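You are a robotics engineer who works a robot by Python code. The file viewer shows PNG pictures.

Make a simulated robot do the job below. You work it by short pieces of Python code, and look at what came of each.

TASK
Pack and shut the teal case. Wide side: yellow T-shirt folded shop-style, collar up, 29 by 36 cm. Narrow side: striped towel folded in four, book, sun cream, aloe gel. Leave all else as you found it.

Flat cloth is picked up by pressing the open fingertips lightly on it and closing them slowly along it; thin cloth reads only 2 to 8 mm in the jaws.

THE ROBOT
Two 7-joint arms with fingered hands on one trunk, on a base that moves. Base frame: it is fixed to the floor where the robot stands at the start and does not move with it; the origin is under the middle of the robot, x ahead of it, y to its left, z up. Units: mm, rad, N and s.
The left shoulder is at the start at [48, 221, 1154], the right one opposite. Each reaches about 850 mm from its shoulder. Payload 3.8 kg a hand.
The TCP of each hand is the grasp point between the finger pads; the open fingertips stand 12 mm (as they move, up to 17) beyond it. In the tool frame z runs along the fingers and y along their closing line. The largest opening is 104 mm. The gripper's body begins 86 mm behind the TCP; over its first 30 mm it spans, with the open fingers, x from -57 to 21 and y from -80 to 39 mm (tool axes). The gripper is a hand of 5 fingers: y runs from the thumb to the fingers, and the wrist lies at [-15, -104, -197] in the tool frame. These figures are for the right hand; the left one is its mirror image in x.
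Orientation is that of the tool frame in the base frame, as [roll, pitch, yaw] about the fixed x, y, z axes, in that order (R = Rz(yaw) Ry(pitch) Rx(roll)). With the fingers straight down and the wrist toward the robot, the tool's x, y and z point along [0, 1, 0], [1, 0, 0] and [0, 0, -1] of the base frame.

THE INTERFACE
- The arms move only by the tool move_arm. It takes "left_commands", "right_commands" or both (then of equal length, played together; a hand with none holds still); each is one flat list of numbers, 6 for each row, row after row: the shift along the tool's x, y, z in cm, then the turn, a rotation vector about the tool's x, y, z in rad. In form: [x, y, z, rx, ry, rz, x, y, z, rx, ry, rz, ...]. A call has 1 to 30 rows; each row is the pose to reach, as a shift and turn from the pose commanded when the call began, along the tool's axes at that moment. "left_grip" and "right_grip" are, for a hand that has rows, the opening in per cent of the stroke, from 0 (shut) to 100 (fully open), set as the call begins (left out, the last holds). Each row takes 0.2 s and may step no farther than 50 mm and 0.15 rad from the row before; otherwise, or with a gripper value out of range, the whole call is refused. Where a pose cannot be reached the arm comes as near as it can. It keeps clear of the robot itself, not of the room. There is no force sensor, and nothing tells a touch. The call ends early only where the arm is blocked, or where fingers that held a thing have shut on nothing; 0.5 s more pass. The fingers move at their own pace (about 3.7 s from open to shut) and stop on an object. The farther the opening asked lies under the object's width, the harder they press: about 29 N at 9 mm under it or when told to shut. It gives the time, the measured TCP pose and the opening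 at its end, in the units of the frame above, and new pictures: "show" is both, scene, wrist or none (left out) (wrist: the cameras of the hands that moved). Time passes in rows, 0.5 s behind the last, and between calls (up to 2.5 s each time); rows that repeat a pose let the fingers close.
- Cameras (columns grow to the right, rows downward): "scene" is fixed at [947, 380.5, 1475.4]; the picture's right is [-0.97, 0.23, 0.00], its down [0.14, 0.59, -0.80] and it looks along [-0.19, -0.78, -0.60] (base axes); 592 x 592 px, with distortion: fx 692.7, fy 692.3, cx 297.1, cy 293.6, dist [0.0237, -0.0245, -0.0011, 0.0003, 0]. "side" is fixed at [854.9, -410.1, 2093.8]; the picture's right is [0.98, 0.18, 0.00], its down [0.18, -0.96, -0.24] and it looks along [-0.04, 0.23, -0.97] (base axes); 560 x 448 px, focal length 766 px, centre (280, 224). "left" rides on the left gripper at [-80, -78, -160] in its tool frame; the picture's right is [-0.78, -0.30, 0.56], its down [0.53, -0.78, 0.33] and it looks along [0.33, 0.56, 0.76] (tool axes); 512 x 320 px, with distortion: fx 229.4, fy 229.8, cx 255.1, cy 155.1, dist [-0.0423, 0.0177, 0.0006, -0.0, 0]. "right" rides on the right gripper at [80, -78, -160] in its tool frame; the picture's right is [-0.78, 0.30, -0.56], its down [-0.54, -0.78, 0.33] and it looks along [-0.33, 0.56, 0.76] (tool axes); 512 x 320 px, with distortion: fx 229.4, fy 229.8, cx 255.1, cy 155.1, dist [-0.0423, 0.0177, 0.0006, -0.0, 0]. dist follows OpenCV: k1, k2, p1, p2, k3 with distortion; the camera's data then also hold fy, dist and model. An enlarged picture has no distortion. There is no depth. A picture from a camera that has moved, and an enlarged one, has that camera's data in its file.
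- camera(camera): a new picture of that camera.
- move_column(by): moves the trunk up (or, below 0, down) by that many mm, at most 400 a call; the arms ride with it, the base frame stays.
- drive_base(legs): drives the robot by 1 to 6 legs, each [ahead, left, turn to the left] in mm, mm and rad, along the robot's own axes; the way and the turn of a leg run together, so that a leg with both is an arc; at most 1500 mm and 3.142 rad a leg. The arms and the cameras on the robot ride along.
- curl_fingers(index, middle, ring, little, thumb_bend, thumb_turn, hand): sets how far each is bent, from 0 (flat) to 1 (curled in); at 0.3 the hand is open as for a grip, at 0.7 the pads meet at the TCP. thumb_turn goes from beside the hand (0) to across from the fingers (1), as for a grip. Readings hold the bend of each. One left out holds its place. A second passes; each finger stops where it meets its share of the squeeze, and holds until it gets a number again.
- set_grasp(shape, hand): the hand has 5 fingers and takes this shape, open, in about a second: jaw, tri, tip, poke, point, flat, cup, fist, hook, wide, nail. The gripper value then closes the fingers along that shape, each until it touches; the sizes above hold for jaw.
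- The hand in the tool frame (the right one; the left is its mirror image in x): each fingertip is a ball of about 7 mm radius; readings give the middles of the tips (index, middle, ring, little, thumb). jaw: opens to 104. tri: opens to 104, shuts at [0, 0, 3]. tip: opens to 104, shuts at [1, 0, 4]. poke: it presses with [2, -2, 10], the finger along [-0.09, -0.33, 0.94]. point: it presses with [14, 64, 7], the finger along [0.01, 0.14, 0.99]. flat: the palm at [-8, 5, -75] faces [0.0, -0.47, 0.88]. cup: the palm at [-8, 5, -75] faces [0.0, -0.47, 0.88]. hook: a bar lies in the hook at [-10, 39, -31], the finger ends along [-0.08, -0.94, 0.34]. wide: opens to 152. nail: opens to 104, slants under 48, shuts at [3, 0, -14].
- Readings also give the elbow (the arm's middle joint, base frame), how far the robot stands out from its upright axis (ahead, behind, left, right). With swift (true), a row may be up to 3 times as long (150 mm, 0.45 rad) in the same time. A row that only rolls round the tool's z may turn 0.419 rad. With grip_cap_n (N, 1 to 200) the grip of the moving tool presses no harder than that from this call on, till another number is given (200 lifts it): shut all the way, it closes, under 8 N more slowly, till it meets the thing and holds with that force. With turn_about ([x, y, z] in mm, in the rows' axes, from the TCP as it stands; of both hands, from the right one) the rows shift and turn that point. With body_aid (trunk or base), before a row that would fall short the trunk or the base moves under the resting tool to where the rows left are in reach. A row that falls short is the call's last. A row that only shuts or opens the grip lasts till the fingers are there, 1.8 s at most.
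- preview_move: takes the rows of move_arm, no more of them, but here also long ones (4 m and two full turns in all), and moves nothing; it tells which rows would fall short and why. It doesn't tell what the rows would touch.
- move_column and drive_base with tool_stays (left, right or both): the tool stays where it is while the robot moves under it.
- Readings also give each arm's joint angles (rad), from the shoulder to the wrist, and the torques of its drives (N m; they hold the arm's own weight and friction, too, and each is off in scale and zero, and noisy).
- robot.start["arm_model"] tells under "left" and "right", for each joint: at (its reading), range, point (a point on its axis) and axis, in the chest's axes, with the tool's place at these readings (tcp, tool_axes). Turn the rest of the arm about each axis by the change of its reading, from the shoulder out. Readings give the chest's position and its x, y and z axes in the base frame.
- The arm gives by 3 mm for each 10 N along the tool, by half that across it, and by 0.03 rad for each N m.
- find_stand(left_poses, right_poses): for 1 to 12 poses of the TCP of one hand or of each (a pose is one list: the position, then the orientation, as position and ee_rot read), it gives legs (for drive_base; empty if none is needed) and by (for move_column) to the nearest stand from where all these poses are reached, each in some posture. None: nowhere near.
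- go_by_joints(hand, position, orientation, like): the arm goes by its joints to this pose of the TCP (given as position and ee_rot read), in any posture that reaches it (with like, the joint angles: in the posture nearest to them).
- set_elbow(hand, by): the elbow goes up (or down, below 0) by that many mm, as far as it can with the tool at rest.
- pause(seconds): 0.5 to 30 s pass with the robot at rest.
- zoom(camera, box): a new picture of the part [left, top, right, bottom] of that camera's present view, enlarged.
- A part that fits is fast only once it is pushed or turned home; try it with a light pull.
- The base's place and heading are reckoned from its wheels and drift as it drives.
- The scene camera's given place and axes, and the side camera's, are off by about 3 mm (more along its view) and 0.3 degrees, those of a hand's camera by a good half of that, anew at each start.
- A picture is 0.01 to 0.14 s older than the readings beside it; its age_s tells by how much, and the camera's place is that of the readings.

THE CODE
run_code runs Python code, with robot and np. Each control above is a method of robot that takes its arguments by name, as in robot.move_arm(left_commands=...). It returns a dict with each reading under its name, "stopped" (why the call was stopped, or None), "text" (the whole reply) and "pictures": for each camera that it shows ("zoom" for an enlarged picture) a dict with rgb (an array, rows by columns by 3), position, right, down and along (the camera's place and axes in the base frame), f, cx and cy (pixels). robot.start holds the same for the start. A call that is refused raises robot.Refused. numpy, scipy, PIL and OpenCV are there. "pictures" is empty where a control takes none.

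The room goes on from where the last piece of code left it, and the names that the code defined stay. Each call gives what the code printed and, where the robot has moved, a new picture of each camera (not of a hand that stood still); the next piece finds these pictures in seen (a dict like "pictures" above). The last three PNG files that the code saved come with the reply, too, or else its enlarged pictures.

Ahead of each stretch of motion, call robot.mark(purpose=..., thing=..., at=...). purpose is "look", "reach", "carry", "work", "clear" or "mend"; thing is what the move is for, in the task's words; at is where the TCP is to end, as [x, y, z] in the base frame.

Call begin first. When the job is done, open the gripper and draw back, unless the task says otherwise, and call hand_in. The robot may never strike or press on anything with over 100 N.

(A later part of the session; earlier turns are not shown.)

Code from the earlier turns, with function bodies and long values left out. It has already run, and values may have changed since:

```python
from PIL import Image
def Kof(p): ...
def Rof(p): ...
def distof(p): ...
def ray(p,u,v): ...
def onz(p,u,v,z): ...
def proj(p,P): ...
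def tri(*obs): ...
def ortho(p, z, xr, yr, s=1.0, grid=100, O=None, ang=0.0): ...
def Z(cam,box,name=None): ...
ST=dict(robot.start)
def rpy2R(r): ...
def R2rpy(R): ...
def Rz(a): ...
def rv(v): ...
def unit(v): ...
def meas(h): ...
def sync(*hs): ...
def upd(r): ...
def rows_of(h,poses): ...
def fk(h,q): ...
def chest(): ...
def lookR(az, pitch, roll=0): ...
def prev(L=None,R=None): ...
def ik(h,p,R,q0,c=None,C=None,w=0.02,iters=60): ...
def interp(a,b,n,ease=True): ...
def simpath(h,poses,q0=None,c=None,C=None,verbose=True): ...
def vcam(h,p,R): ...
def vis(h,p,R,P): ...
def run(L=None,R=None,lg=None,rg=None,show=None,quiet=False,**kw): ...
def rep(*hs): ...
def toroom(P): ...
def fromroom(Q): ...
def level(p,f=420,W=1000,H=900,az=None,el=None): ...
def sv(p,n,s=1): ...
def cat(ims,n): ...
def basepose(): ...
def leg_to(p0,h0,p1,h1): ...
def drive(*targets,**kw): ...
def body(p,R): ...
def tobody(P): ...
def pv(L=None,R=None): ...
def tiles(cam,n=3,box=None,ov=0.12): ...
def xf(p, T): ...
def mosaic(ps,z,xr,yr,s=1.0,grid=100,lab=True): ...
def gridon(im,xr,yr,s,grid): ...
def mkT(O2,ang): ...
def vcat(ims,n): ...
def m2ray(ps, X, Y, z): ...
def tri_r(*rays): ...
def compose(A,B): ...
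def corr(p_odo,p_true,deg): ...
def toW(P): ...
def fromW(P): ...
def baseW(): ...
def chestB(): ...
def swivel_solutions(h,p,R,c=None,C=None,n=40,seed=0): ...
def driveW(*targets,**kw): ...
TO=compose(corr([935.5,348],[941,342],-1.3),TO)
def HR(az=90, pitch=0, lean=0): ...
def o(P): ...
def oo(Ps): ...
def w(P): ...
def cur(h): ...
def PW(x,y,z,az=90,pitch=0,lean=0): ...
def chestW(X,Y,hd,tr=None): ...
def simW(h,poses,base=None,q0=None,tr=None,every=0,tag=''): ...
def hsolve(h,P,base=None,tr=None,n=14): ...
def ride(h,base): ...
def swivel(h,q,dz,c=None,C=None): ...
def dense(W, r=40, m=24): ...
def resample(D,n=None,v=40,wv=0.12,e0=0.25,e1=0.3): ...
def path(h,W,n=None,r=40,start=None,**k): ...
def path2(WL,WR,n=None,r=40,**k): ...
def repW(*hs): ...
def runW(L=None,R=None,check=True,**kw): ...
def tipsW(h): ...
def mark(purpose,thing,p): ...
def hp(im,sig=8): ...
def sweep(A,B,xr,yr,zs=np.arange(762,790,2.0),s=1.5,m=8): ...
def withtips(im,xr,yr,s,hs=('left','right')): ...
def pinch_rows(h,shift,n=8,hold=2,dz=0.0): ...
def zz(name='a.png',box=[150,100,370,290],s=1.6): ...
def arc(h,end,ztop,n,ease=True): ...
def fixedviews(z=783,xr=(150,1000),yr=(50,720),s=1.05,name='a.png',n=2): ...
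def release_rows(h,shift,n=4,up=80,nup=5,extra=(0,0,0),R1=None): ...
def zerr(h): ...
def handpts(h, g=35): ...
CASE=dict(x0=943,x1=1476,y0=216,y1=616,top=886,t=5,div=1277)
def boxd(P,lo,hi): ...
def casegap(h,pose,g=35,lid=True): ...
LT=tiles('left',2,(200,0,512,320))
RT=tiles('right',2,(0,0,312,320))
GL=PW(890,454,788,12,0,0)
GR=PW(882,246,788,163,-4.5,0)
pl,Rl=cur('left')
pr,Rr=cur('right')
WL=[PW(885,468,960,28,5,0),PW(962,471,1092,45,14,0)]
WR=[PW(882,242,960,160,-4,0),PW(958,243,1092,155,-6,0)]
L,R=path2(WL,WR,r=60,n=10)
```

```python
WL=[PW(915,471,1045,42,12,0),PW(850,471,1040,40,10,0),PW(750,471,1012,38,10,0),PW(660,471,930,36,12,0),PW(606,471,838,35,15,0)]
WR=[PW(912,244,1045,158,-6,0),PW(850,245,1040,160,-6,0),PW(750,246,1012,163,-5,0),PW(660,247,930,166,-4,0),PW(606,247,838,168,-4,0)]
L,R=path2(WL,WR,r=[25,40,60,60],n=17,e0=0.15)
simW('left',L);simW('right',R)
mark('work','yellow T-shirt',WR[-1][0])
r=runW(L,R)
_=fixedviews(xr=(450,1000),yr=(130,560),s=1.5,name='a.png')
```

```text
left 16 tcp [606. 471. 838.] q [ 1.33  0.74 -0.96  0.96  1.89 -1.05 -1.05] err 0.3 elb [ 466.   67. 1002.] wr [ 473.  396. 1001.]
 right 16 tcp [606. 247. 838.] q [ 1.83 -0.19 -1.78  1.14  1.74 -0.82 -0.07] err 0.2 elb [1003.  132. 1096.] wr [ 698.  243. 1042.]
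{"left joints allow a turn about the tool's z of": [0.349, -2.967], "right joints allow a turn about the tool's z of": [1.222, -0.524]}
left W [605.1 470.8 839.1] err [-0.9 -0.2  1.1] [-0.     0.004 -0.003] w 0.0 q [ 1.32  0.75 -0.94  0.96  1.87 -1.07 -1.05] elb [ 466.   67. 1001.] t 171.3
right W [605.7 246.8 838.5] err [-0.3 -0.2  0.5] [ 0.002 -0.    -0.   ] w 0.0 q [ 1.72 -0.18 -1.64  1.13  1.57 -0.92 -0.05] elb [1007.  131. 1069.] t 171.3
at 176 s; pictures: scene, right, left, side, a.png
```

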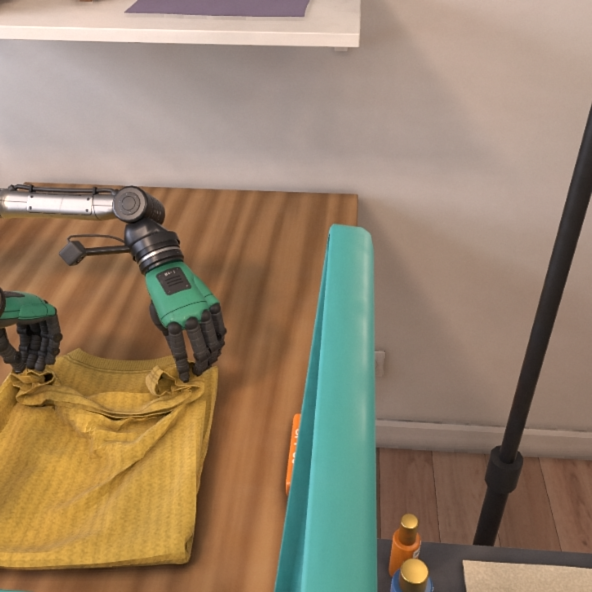

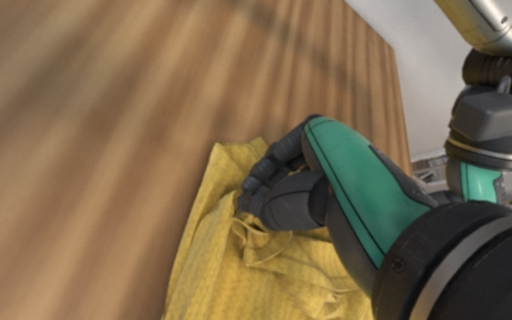

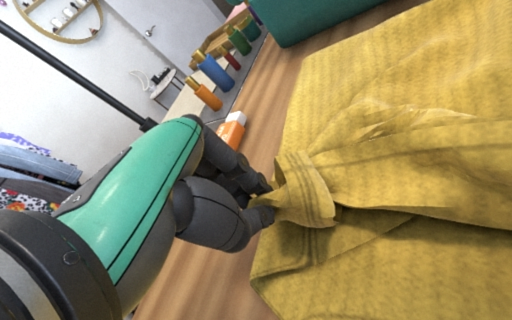

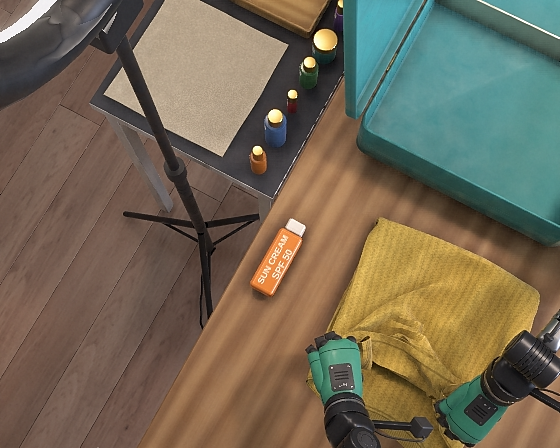

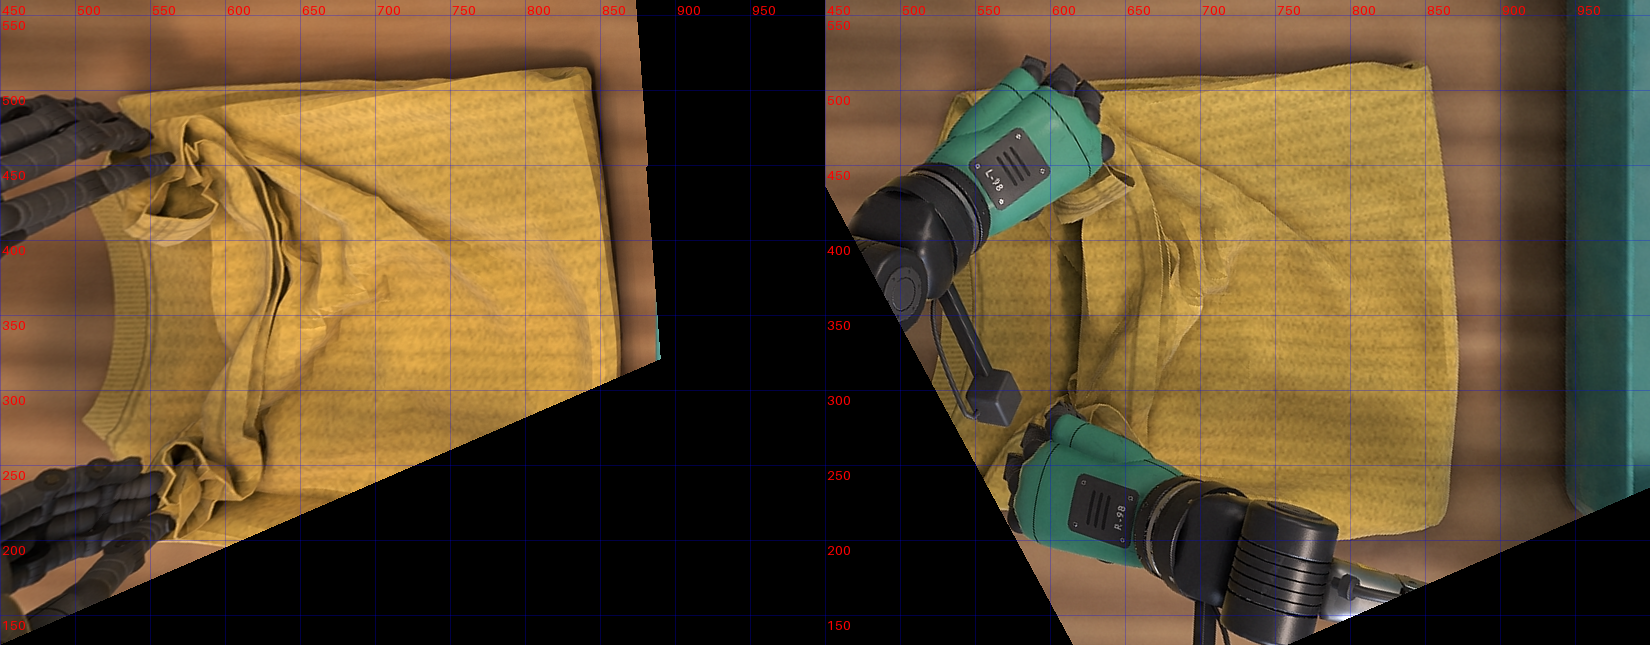

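```python
L,R=path2([PW(604,469,820,35,15,0)],[PW(603,257,820,168,-4,0)],n=3)
r=runW(L,R,check=False)
pl,Rl=cur('left');pr,Rr=cur('right')
L=[(pl+[-4*i,0,1.5*i],Rl) for i in range(1,6)]; R=[(pr+[-4*i,0,1.5*i],Rr) for i in range(1,6)]
L+=path('left',[(L[-1][0]+[0,0,70],Rl),PW(730,500,985,40,5,0)],n=10,start=L[-1]); R+=path('right',[(R[-1][0]+[0,0,70],Rr),PW(850,160,985,100,0,0)],n=10,start=R[-1])
mark('clear','yellow T-shirt',R[-1][0])
r=runW(L,R,lg=40,rg=40)
_=fixedviews(xr=(450,1000),yr=(130,560),s=1.5,name='a.png')
LT=tiles('left',2,(130,0,512,320)); RT=tiles('right',2,(0,0,380,320))
cat([mosaic([xf(p,TO) for p in LT],790,(480,980),(130,560),1.7,50),mosaic([xf(p,TO) for p in RT],790,(480,980),(130,560),1.7,50)],'b.png')
```

```text
{"left joints allow a turn about the tool's z of": [0.349, -2.967], "right joints allow a turn about the tool's z of": [1.047, -0.349]}
left W [603.  468.7 821.2] err [-1.  -0.3  1.2] [-0.     0.004 -0.003] w 0.0 q [ 1.29  0.74 -0.93  0.95  1.88 -1.05 -1.08] elb [467.  65. 993.] t 179.1
right W [603.  256.5 820.5] err [ 0.  -0.5  0.5] [ 0.002 -0.002 -0.   ] w 0.0 q [ 1.68 -0.22 -1.64  1.05  1.57 -0.91 -0.11] elb [ 998.  128. 1057.] t 179.1
Traceback (most recent call last):
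  File "code64", line 7, in <module>
    r=runW(L,R,lg=40,rg=40)
  File "code33", line 40, in runW
    r=run(Lo,Ro,quiet=True,**kw); repW(*[h for h,x in(('left',L),('right',R)) if x is not None]); return r
  File "code10", line 16, in run
    r=upd(robot.move_arm(**a))
          ~~~~~~~~~~~~~~^^^^^
Refused: row 8 steps farther than a row can; nothing moved
at 180 s; pictures: scene, right, left, side
```

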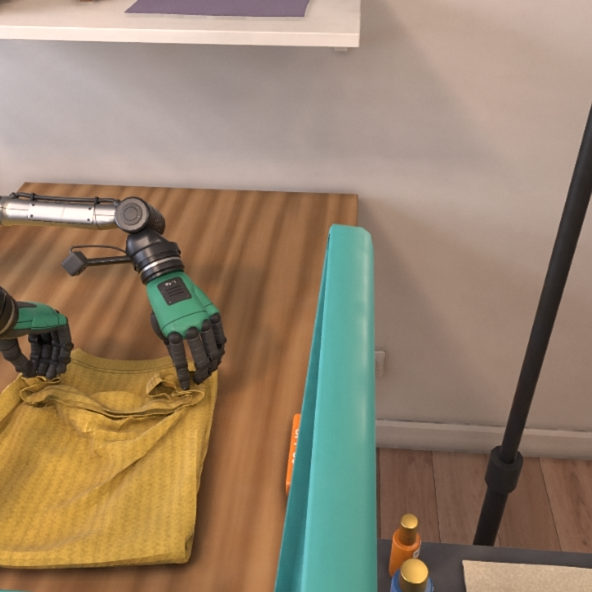

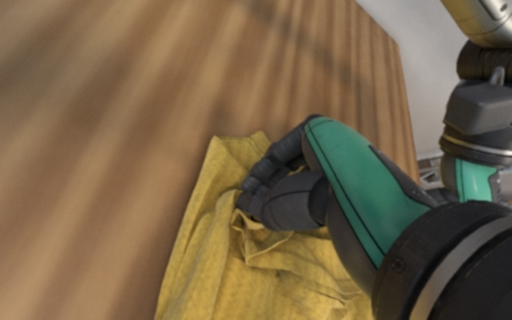

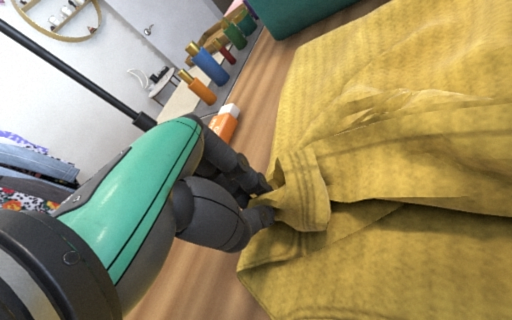

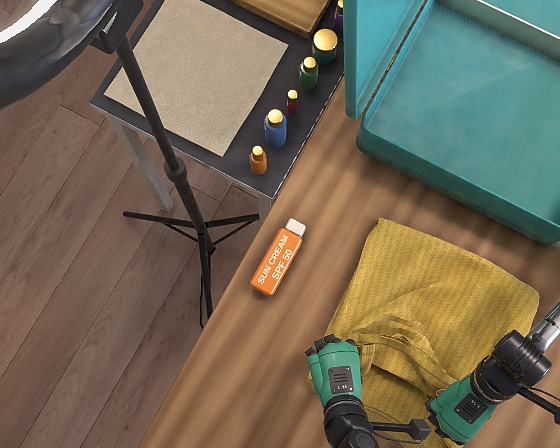

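```python
B2=(862,-215,78); B3=(1111,-212,90)
pl,Rl=cur('left');pr,Rr=cur('right')
L=[(pl+[-4*i,0,1.5*i],Rl) for i in range(1,6)]; R=[(pr+[-4*i,0,1.5*i],Rr) for i in range(1,6)]
R+=path('right',[(R[-1][0]+[0,0,70],Rr),PW(790,235,940,62,-5,0)],start=R[-1]); L+=path('left',[(L[-1][0]+[0,0,70],Rl),PW(690,470,940,28,0,0)],n=len(R)-5,start=L[-1]); print(len(L))
sl=simW('left',L);sr=simW('right',R)
def ride2(P,b0,b1):
    D=Rz(np.radians(b1[2]-b0[2])); return (np.array([b1[0],b1[1],0])+D@(P[0]-np.array([b0[0],b0[1],0])),D@P[1])
b,hd=baseW(); B0=(b[0],b[1],hd)
GL=PW(835,461,790,12,-9,0); GR=PW(848,261,790,30,-9,0)
TL=PW(750,393,1275,88,20,0); TR=PW(950,380,1275,116,20,0)
DL=PW(1011,598,1140,88,28,0); DR=PW(1211,585,1140,116,28,0); EL=PW(1011,283,820,88,-5,0); ER=PW(1211,270,820,116,-5,0)
for h,P,s,G,T,D,E in(('left',L[-1],sl,GL,TL,DL,EL),('right',R[-1],sr,GR,TR,DR,ER)):
    P2=ride2(P,B0,B2); print(P2[0].round())
    a=simW(h,interp(P2,G,8),B2,q0=s[-1][0],tag='grasp')
    U=(G[0]+[-30,-20,330],G[1]); a=simW(h,interp(G,U,8),B2,q0=a[-1][0],tag='up')
    a=simW(h,interp(U,T,12),B2,q0=a[-1][0],every=6,tag='top')
    T2=ride2(T,B2,B3); a=simW(h,interp(T2,D,8),B3,q0=a[-1][0],tag='down'); a=simW(h,interp(D,E,12),B3,q0=a[-1][0],every=6,tag='end')
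```

```text
27
 left 26 tcp [690. 470. 940.] q [ 1.66  0.51 -1.1   0.87  1.67 -1.35 -0.79] err 0.2 elb [ 525.  119. 1069.] wr [ 591.  434. 1137.]
 right 26 tcp [790. 235. 940.] q [ 2.17  0.1  -1.74  1.74  1.44 -1.67  2.08] err 0.2 elb [1087.  125. 1193.] wr [ 763.  151. 1146.]
[832. 495. 940.]
grasp left 7 tcp [835. 461. 790.] q [ 1.46  0.52 -1.21  0.97  1.58 -1.22 -0.81] err 0.3 elb [ 596.  176. 1012.] wr [ 761.  460. 1001.]
up left 7 tcp [ 805.  441. 1120.] q [ 2.03  0.44 -1.11  0.76  1.67 -1.77 -0.71] err 0.0 elb [ 617.  179. 1167.] wr [ 731.  440. 1331.]
top left 5 tcp [ 778.  417. 1198.] q [ 2.08  0.77 -1.09  1.37  1.48 -1.56  0.1 ] err 0.0 elb [ 524.  147. 1167.] wr [ 700.  322. 1384.]
top left 11 tcp [ 750.  393. 1275.] q [ 2.26  0.81 -1.15  1.6   1.11 -1.71  0.79] err 0.0 elb [ 512.  126. 1199.] wr [ 729.  228. 1425.]
down left 7 tcp [1011.  598. 1140.] q [ 1.98  0.25 -1.31  0.82  0.88 -0.96  0.64] err 0.0 elb [ 844.  141. 1152.] wr [ 990.  414. 1265.]
end left 5 tcp [1011.  440.  980.] q [ 1.77  0.67 -1.38  1.69  0.88 -1.28  1.02] err 0.0 elb [ 732.  106. 1091.] wr [ 991.  299. 1152.]
end left 11 tcp [1011.  283.  820.] q [ 1.55  0.85 -1.51  2.11  0.84 -1.37  1.28] err 0.0 elb [ 690.   68. 1039.] wr [ 993.  197. 1026.]
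[881. 245. 940.]
grasp right 7 tcp [848. 261. 790.] q [ 1.88 -0.14 -1.92  1.41  1.39 -1.59  2.4 ] err 0.2 elb [1085.  100. 1106.] wr [ 793.  212. 1001.]
up right 7 tcp [ 818.  241. 1120.] q [ 2.48 -0.22 -1.6   1.08  1.83 -1.98  2.07] err 0.0 elb [1046.   36. 1265.] wr [ 763.  192. 1331.]
top right 5 tcp [ 884.  310. 1198.] q [ 2.5   0.14 -1.55  1.35  1.55 -1.57  1.34] err 0.0 elb [1149.   21. 1282.] wr [ 880.  183. 1381.]
top right 11 tcp [ 950.  380. 1275.] q [ 2.34  0.34 -1.35  1.17  1.65 -1.17  0.31] err 0.0 elb [1212.   26. 1243.] wr [1036.  238. 1425.]
down right 7 tcp [1211.  585. 1140.] q [ 2.02  0.37 -1.4   0.79  1.57 -0.77 -0.02] err 0.0 elb [1410.  132. 1158.] wr [1305.  425. 1265.]
end right 5 tcp [1211.  428.  980.] q [ 1.96  0.81 -1.61  1.69  1.28 -0.89  0.58] err 0.0 elb [1522.   78. 1126.] wr [1287.  307. 1152.]
end right 11 tcp [1211.  270.  820.] q [ 1.81  0.94 -1.8   2.13  1.04 -1.01  0.91] err 0.0 elb [1552.   53. 1087.] wr [1263.  199. 1026.]
at 180 s; pictures: none, as the robot has not moved
```

```python
L=[(pl+[-4*i,0,1.5*i],Rl) for i in range(1,6)]; R=[(pr+[-4*i,0,1.5*i],Rr) for i in range(1,6)]
R+=path('right',[(R[-1][0]+[0,0,60],Rz(-0.2)@Rr),PW(770,235,935,58,-5,0)],start=R[-1],wv=0.145,e0=0.15,e1=0.15); L+=path('left',[(L[-1][0]+[0,0,70],Rl),PW(670,450,935,26,-3,0)],n=len(R)-5,start=L[-1]); print(len(L))
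mark('clear','yellow T-shirt',R[-1][0])
r=runW(L,R,lg=36,rg=36)
mark('reach','yellow T-shirt',(848,261,790))
r=driveW(B2); repW()
_=fixedviews(xr=(450,1000),yr=(130,560),s=1.5,name='a.png')
LT=tiles('left',2,(130,0,512,320)); RT=tiles('right',2,(0,0,380,320))
cat([mosaic([xf(p,TO) for p in LT],790,(600,1000),(130,560),2,50),mosaic([xf(p,TO) for p in RT],790,(600,1000),(130,560),2,50)],'b.png')
```

```text
21
{"left joints allow a turn about the tool's z of": [0.349, -2.618], "right joints allow a turn about the tool's z of": [1.396, -3.84]}
left W [669.5 449.7 935.5] err [-0.5 -0.3  0.5] [-0.    -0.004  0.   ] w 36.9 q [ 1.64  0.59 -1.1   0.96  1.67 -1.4  -0.79] elb [ 507.  108. 1067.] t 186.1
right W [770.5 234.2 935.3] err [ 0.5 -0.8  0.3] [ 0.001  0.002 -0.   ] w 36.0 q [ 2.05  0.02 -1.66  1.64  1.37 -1.78  2.13] elb [1065.  132. 1166.] t 186.1
legs [[3.137, 4.734, -0.208]]
stopped None baseW [ 863. -219.] 77.9 t 187.7
left W [806.5 479.5 935.3] err [0. 0. 0.] [0. 0. 0.] w 36.9 q [ 1.64  0.59 -1.11  0.97  1.67 -1.4  -0.79] elb [ 577.  179. 1067.] t 187.7
right W [860.6 248.4 935.7] err [0. 0. 0.] [0. 0. 0.] w 36.0 q [ 2.05  0.02 -1.66  1.64  1.37 -1.78  2.13] elb [1129.   87. 1166.] t 187.7
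at 188 s; pictures: scene, right, left, side, a.png, b.png
```

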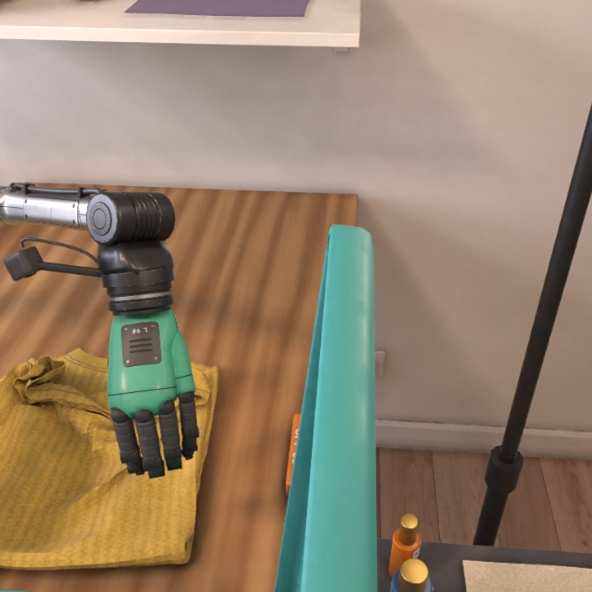

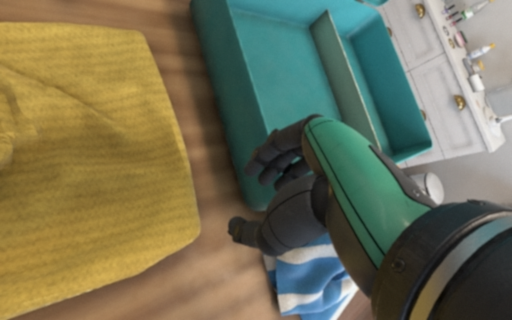

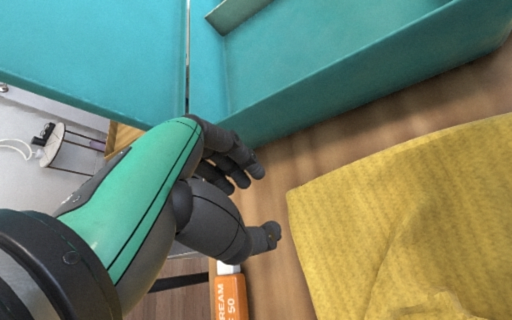

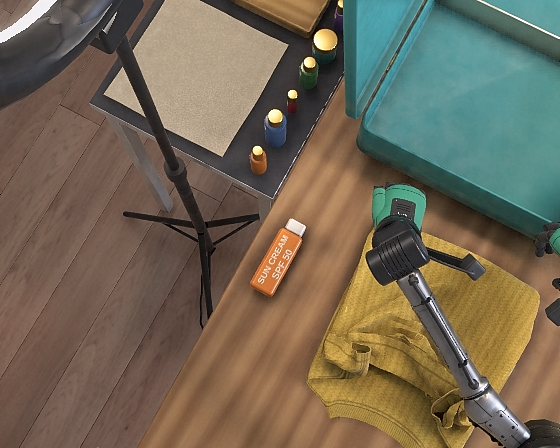

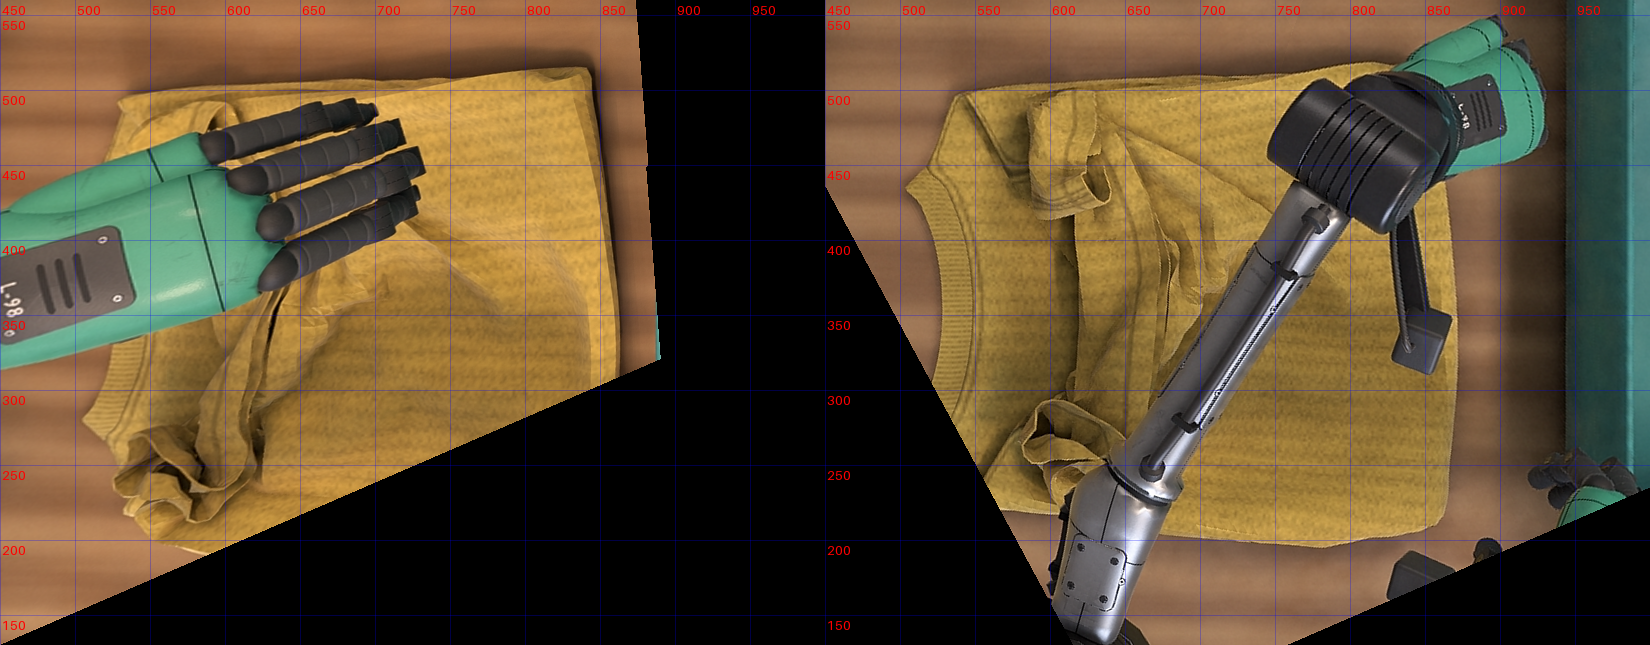

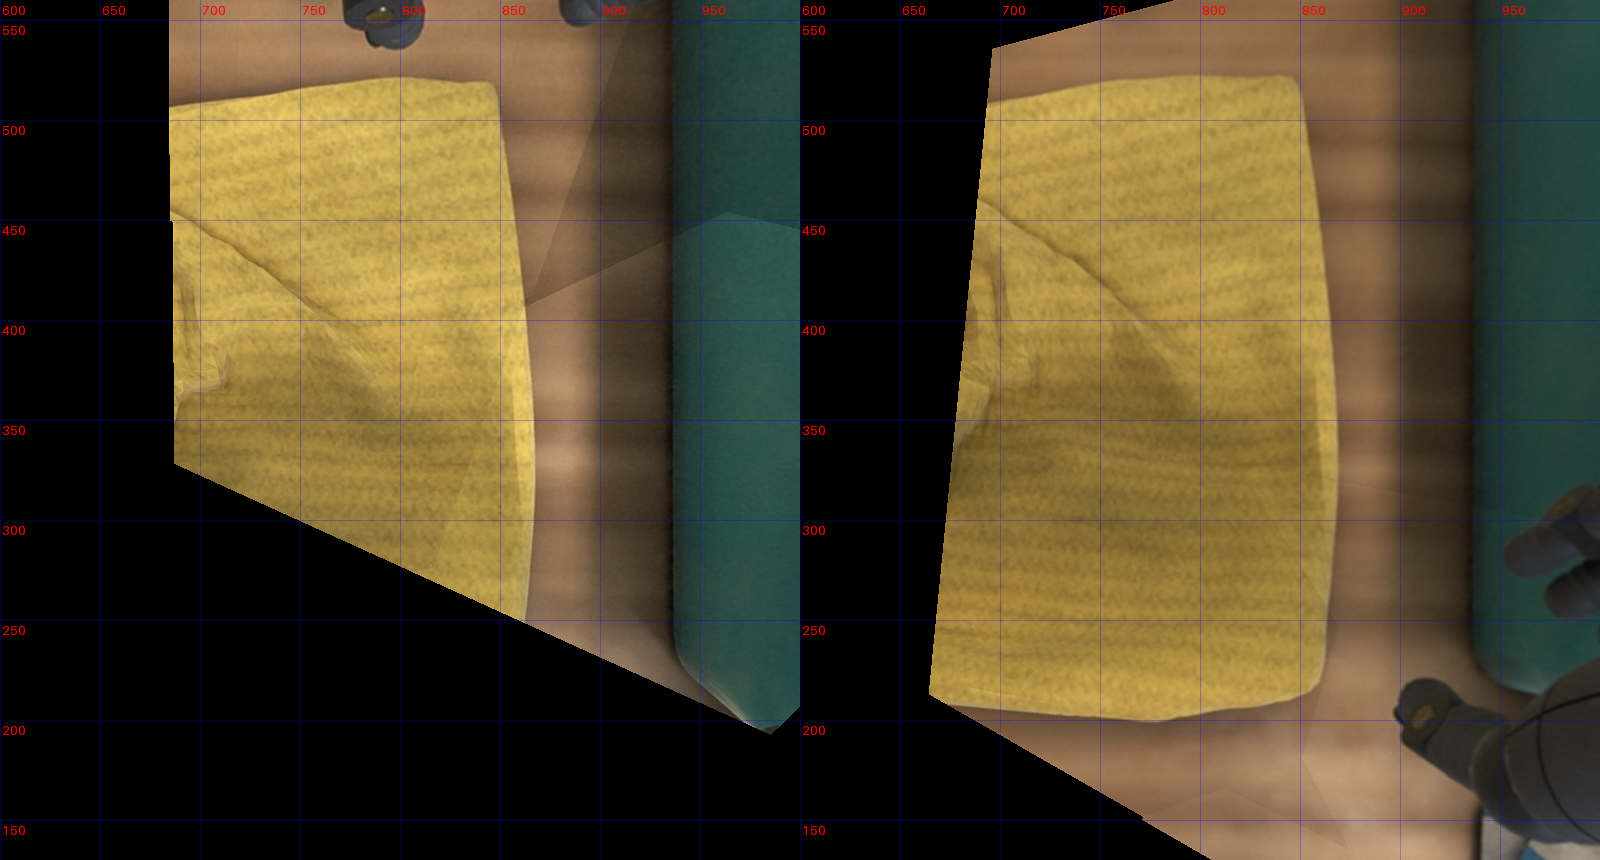

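```python
print(CASE)
repW()
```

```text
{'x0': 943, 'x1': 1476, 'y0': 216, 'y1': 616, 'top': 886, 't': 5, 'div': 1277}
left W [806.5 479.5 935.3] err [0. 0. 0.] [0. 0. 0.] w 36.9 q [ 1.64  0.59 -1.11  0.97  1.67 -1.4  -0.79] elb [ 577.  179. 1067.] t 187.7
right W [860.6 248.4 935.7] err [0. 0. 0.] [0. 0. 0.] w 36.0 q [ 2.05  0.02 -1.66  1.64  1.37 -1.78  2.13] elb [1129.   87. 1166.] t 187.7
at 188 s; pictures: none, as the robot has not moved
```

```python
a,b=fixedviews(790,(400,1000),(120,620),1.3,'a.png')
```

```text
at 188 s; pictures: a.png
```

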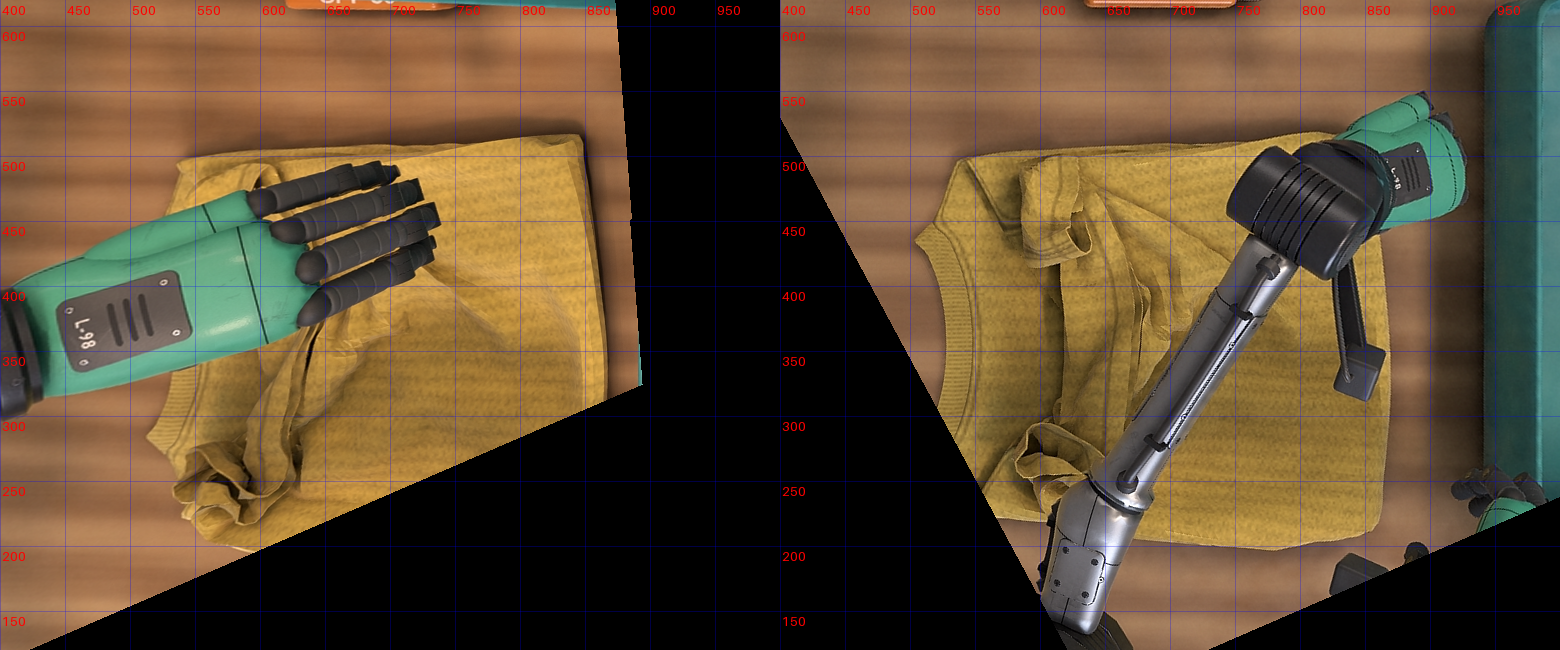

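```python
ps={c:robot.camera(camera=c)['pictures'][c] for c in('scene','side','left','right')}
cat([ps['scene'],ps['side']],'a.png')
cat([Image.fromarray(ps[k]['rgb']).resize((768,480),Image.LANCZOS) for k in('left','right')],'b.png')
GL=PW(838,461,788.5,12,-9); GR=PW(848,261,788.5,30,-9)
for h,G in(('left',GL),('right',GR)):
    print(h,casegap(h,G,36))
    simW(h,path(h,[G]))
```

```text
left {}
 left 4 tcp [838. 461. 788.] q [ 1.45  0.51 -1.21  0.96  1.58 -1.21 -0.82] err 0.0 elb [ 600.  175. 1013.] wr [ 764.  460. 1000.]
right {'L': (19.8, 14), 'F': (37.3, 14)}
 right 4 tcp [848. 261. 788.] q [ 1.79 -0.12 -1.84  1.4   1.29 -1.66  2.38] err 0.0 elb [1091.  100. 1084.] wr [ 793.  212. 1000.]
at 188 s; pictures: a.png, b.png
```

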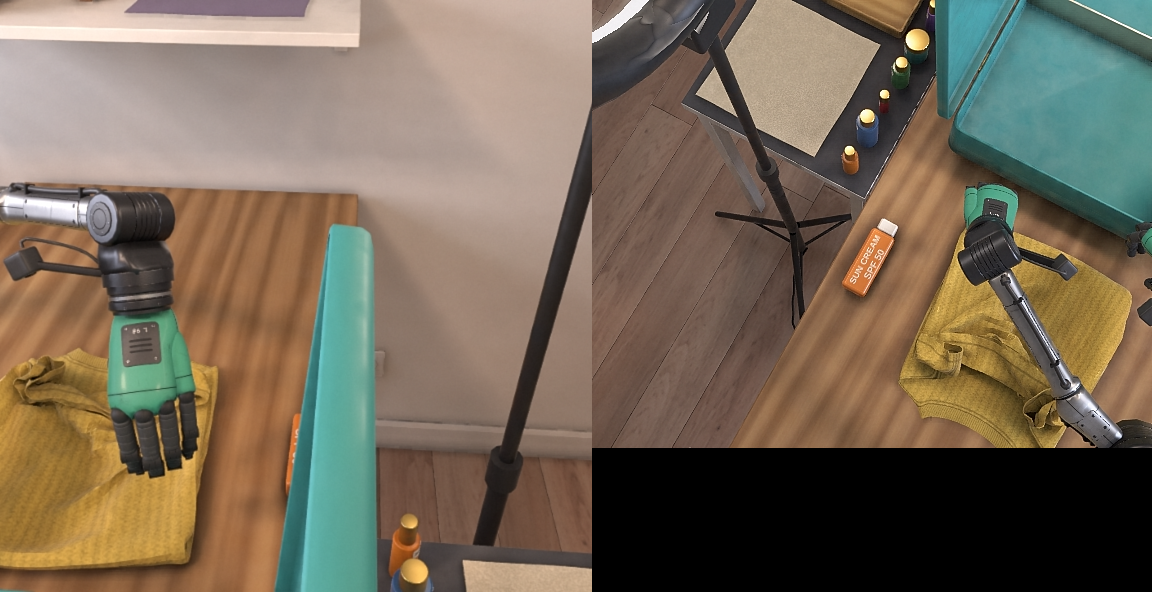

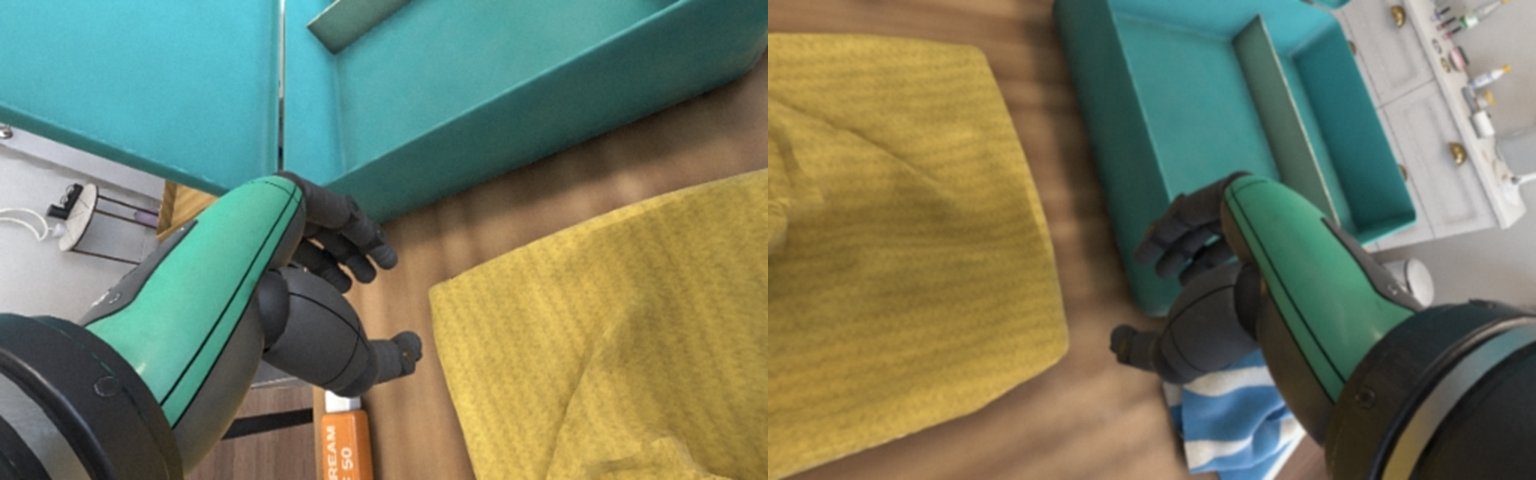

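```python
mark('reach','yellow T-shirt',(838,461,790))
GL=PW(838,461,793,12,-9); GR=PW(848,261,793,30,-9)
L,R=path2([PW(836,462,840,12,-9),GL],[PW(848,260,840,32,-9),GR],n=7,r=30)
r=runW(L,R,show='wrist')
print(tipsW('left'),tipsW('right'))
zz('a.png')
```

```text
{"left joints allow a turn about the tool's z of": [0.349, -2.094], "right joints allow a turn about the tool's z of": [1.047, -1.92]}
left W [837.7 460.9 793.5] err [-0.3 -0.1  0.5] [ 0.001 -0.    -0.002] w 37.1 q [ 1.45  0.51 -1.19  0.96  1.56 -1.23 -0.82] elb [ 600.  175. 1013.] t 190.0
right W [847.8 260.3 793.9] err [-0.2 -0.7  0.9] [-0.001  0.001  0.003] w 36.1 q [ 1.66 -0.09 -1.69  1.41  1.12 -1.78  2.33] elb [1099.   97. 1051.] t 190.0
[[863.9 460.3 785.2]
 [859.6 476.6 785.5]
 [857.6 493.4 789.6]
 [856.8 508.4 801.1]
 [811.  454.7 795.7]] [[866.6 278.2 786. ]
 [874.8 263.3 785.7]
 [885.3 250.5 789. ]
 [895.1 237.5 802.9]
 [824.3 247.  795.8]]
at 190 s; pictures: scene, right, left, side, a.png
```

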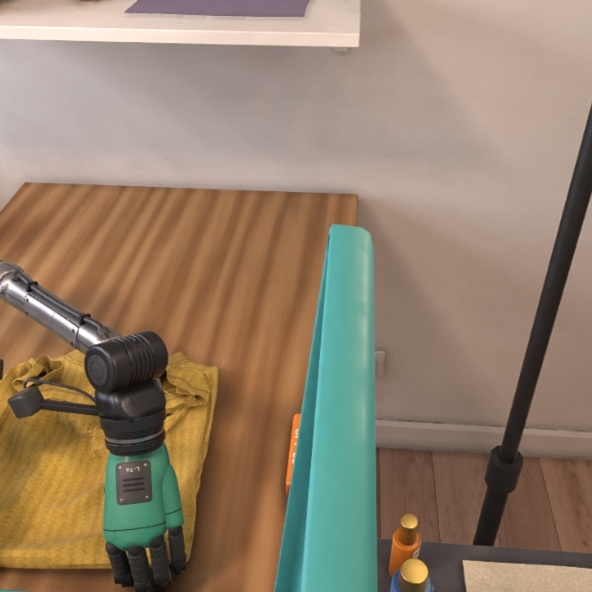

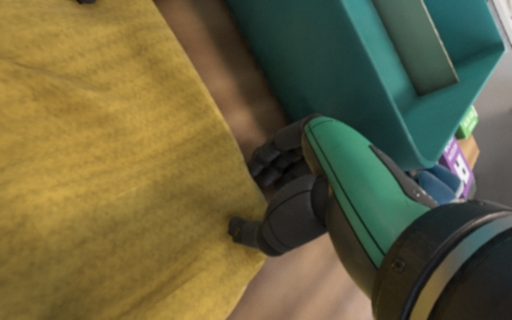

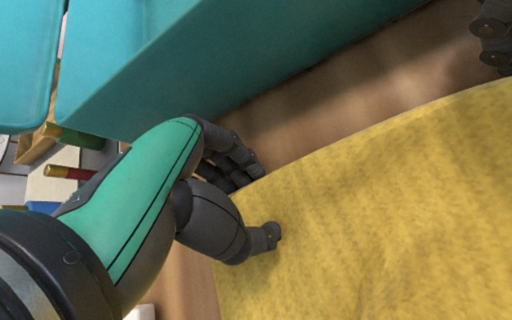

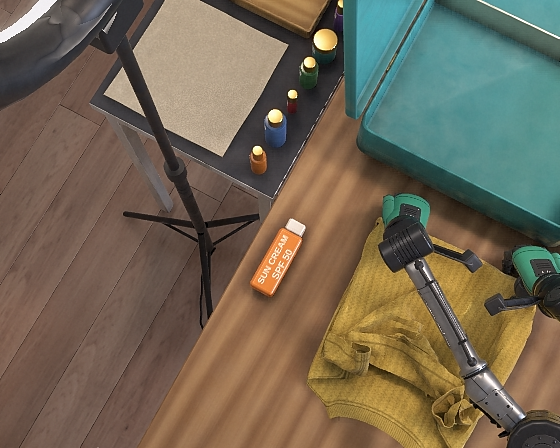

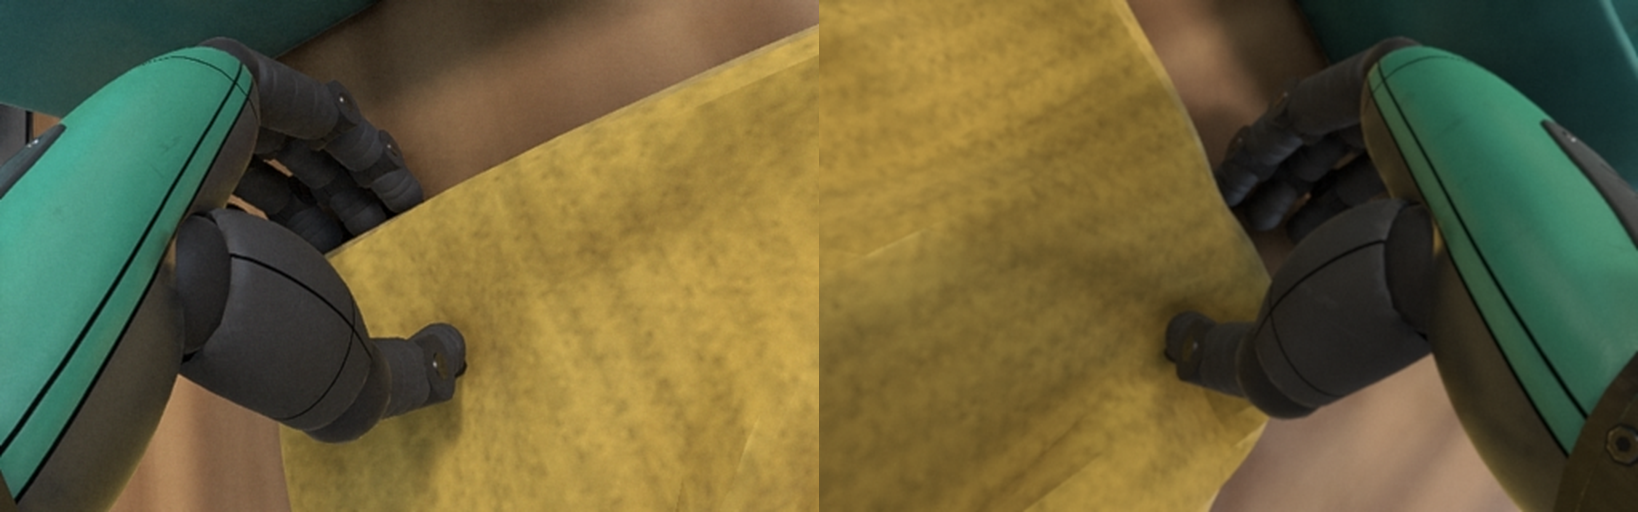

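```python
mark('work','yellow T-shirt',(836,461,788))
L=[PW(838,461,790,12,-9),PW(838,461,788.5,12,-9)]; R=[PW(848,261,790,30,-9),PW(848,261,788.5,30,-9)]
runW(L,R,check=False)
print(tipsW('left'),tipsW('right'))
runW(pinch_rows('left',-4,8,2,-1.5),pinch_rows('right',-4,8,2,-1.5),lg=0,rg=0,check=False)
print(tipsW('left'),tipsW('right'))
zz('a.png')
mark('carry','yellow T-shirt',(815,460,870))
L,R=path2([PW(818,459,865,14,-5)],[PW(828,259,865,32,-5)],n=5)
runW(L,R,show='wrist')
zz('b.png',[100,60,420,320],1.6)
```

```text
{"left joints allow a turn about the tool's z of": [0.349, -2.094], "right joints allow a turn about the tool's z of": [1.047, -1.92]}
left W [838.5 461.  792.3] err [0.5 0.  3.8] [ 0.006 -0.005 -0.001] w 38.6 q [ 1.45  0.5  -1.19  0.95  1.56 -1.22 -0.82] elb [ 600.  175. 1012.] t 190.9
right W [848.8 261.  793.4] err [ 0.8 -0.   4.9] [ 0.007 -0.002  0.002] w 38.5 q [ 1.66 -0.09 -1.7   1.41  1.11 -1.78  2.34] elb [1098.   97. 1050.] t 190.9
[[863.  460.4 784. ]
 [861.2 477.7 785.7]
 [858.4 493.6 788.7]
 [857.5 508.4 800.2]
 [811.8 454.7 794.3]] [[865.9 278.9 786.1]
 [875.4 263.6 785.7]
 [886.3 251.2 788.6]
 [896.1 238.1 802.4]
 [826.1 247.4 795.9]]
{"left joints allow a turn about the tool's z of": [0.349, -2.094], "right joints allow a turn about the tool's z of": [1.047, -1.92]}
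left W [836.2 459.2 791.9] err [ 2.1 -1.   4.9] [ 0.005 -0.    -0.004] w 0.0 q [ 1.44  0.51 -1.19  0.97  1.56 -1.22 -0.82] elb [ 597.  174. 1011.] t 194.9
right W [845.6 258.6 792.6] err [ 1.1 -0.4  5.6] [ 0.002  0.003 -0.001] w 0.0 q [ 1.63 -0.1  -1.67  1.4   1.09 -1.8   2.33] elb [1096.   96. 1043.] t 194.9
[[838.7 452.5 788. ]
 [833.  470.4 786.7]
 [831.5 487.1 791.7]
 [831.7 501.9 803.4]
 [820.  457.2 791.2]] [[844.4 264.9 788.6]
 [850.4 250.  788.4]
 [859.7 235.7 792.3]
 [871.  223.  804.6]
 [830.4 251.5 792.3]]
{"left joints allow a turn about the tool's z of": [0.524, -2.443], "right joints allow a turn about the tool's z of": [0.698, -4.014]}
left W [817.  459.1 864.5] err [-1.   0.1 -0.5] [-0.004  0.003 -0.002] w 0.0 q [ 1.52  0.63 -1.14  1.1   1.63 -1.29 -0.74] elb [ 565.  171. 1036.] t 196.4
right W [827.9 258.3 865.5] err [-0.1 -0.7  0.5] [-0.001 -0.    -0.005] w 0.0 q [ 1.74 -0.17 -1.58  1.39  1.12 -1.95  2.29] elb [1075.   98. 1077.] t 196.4
at 197 s; pictures: scene, right, left, side, a.png, b.png
```

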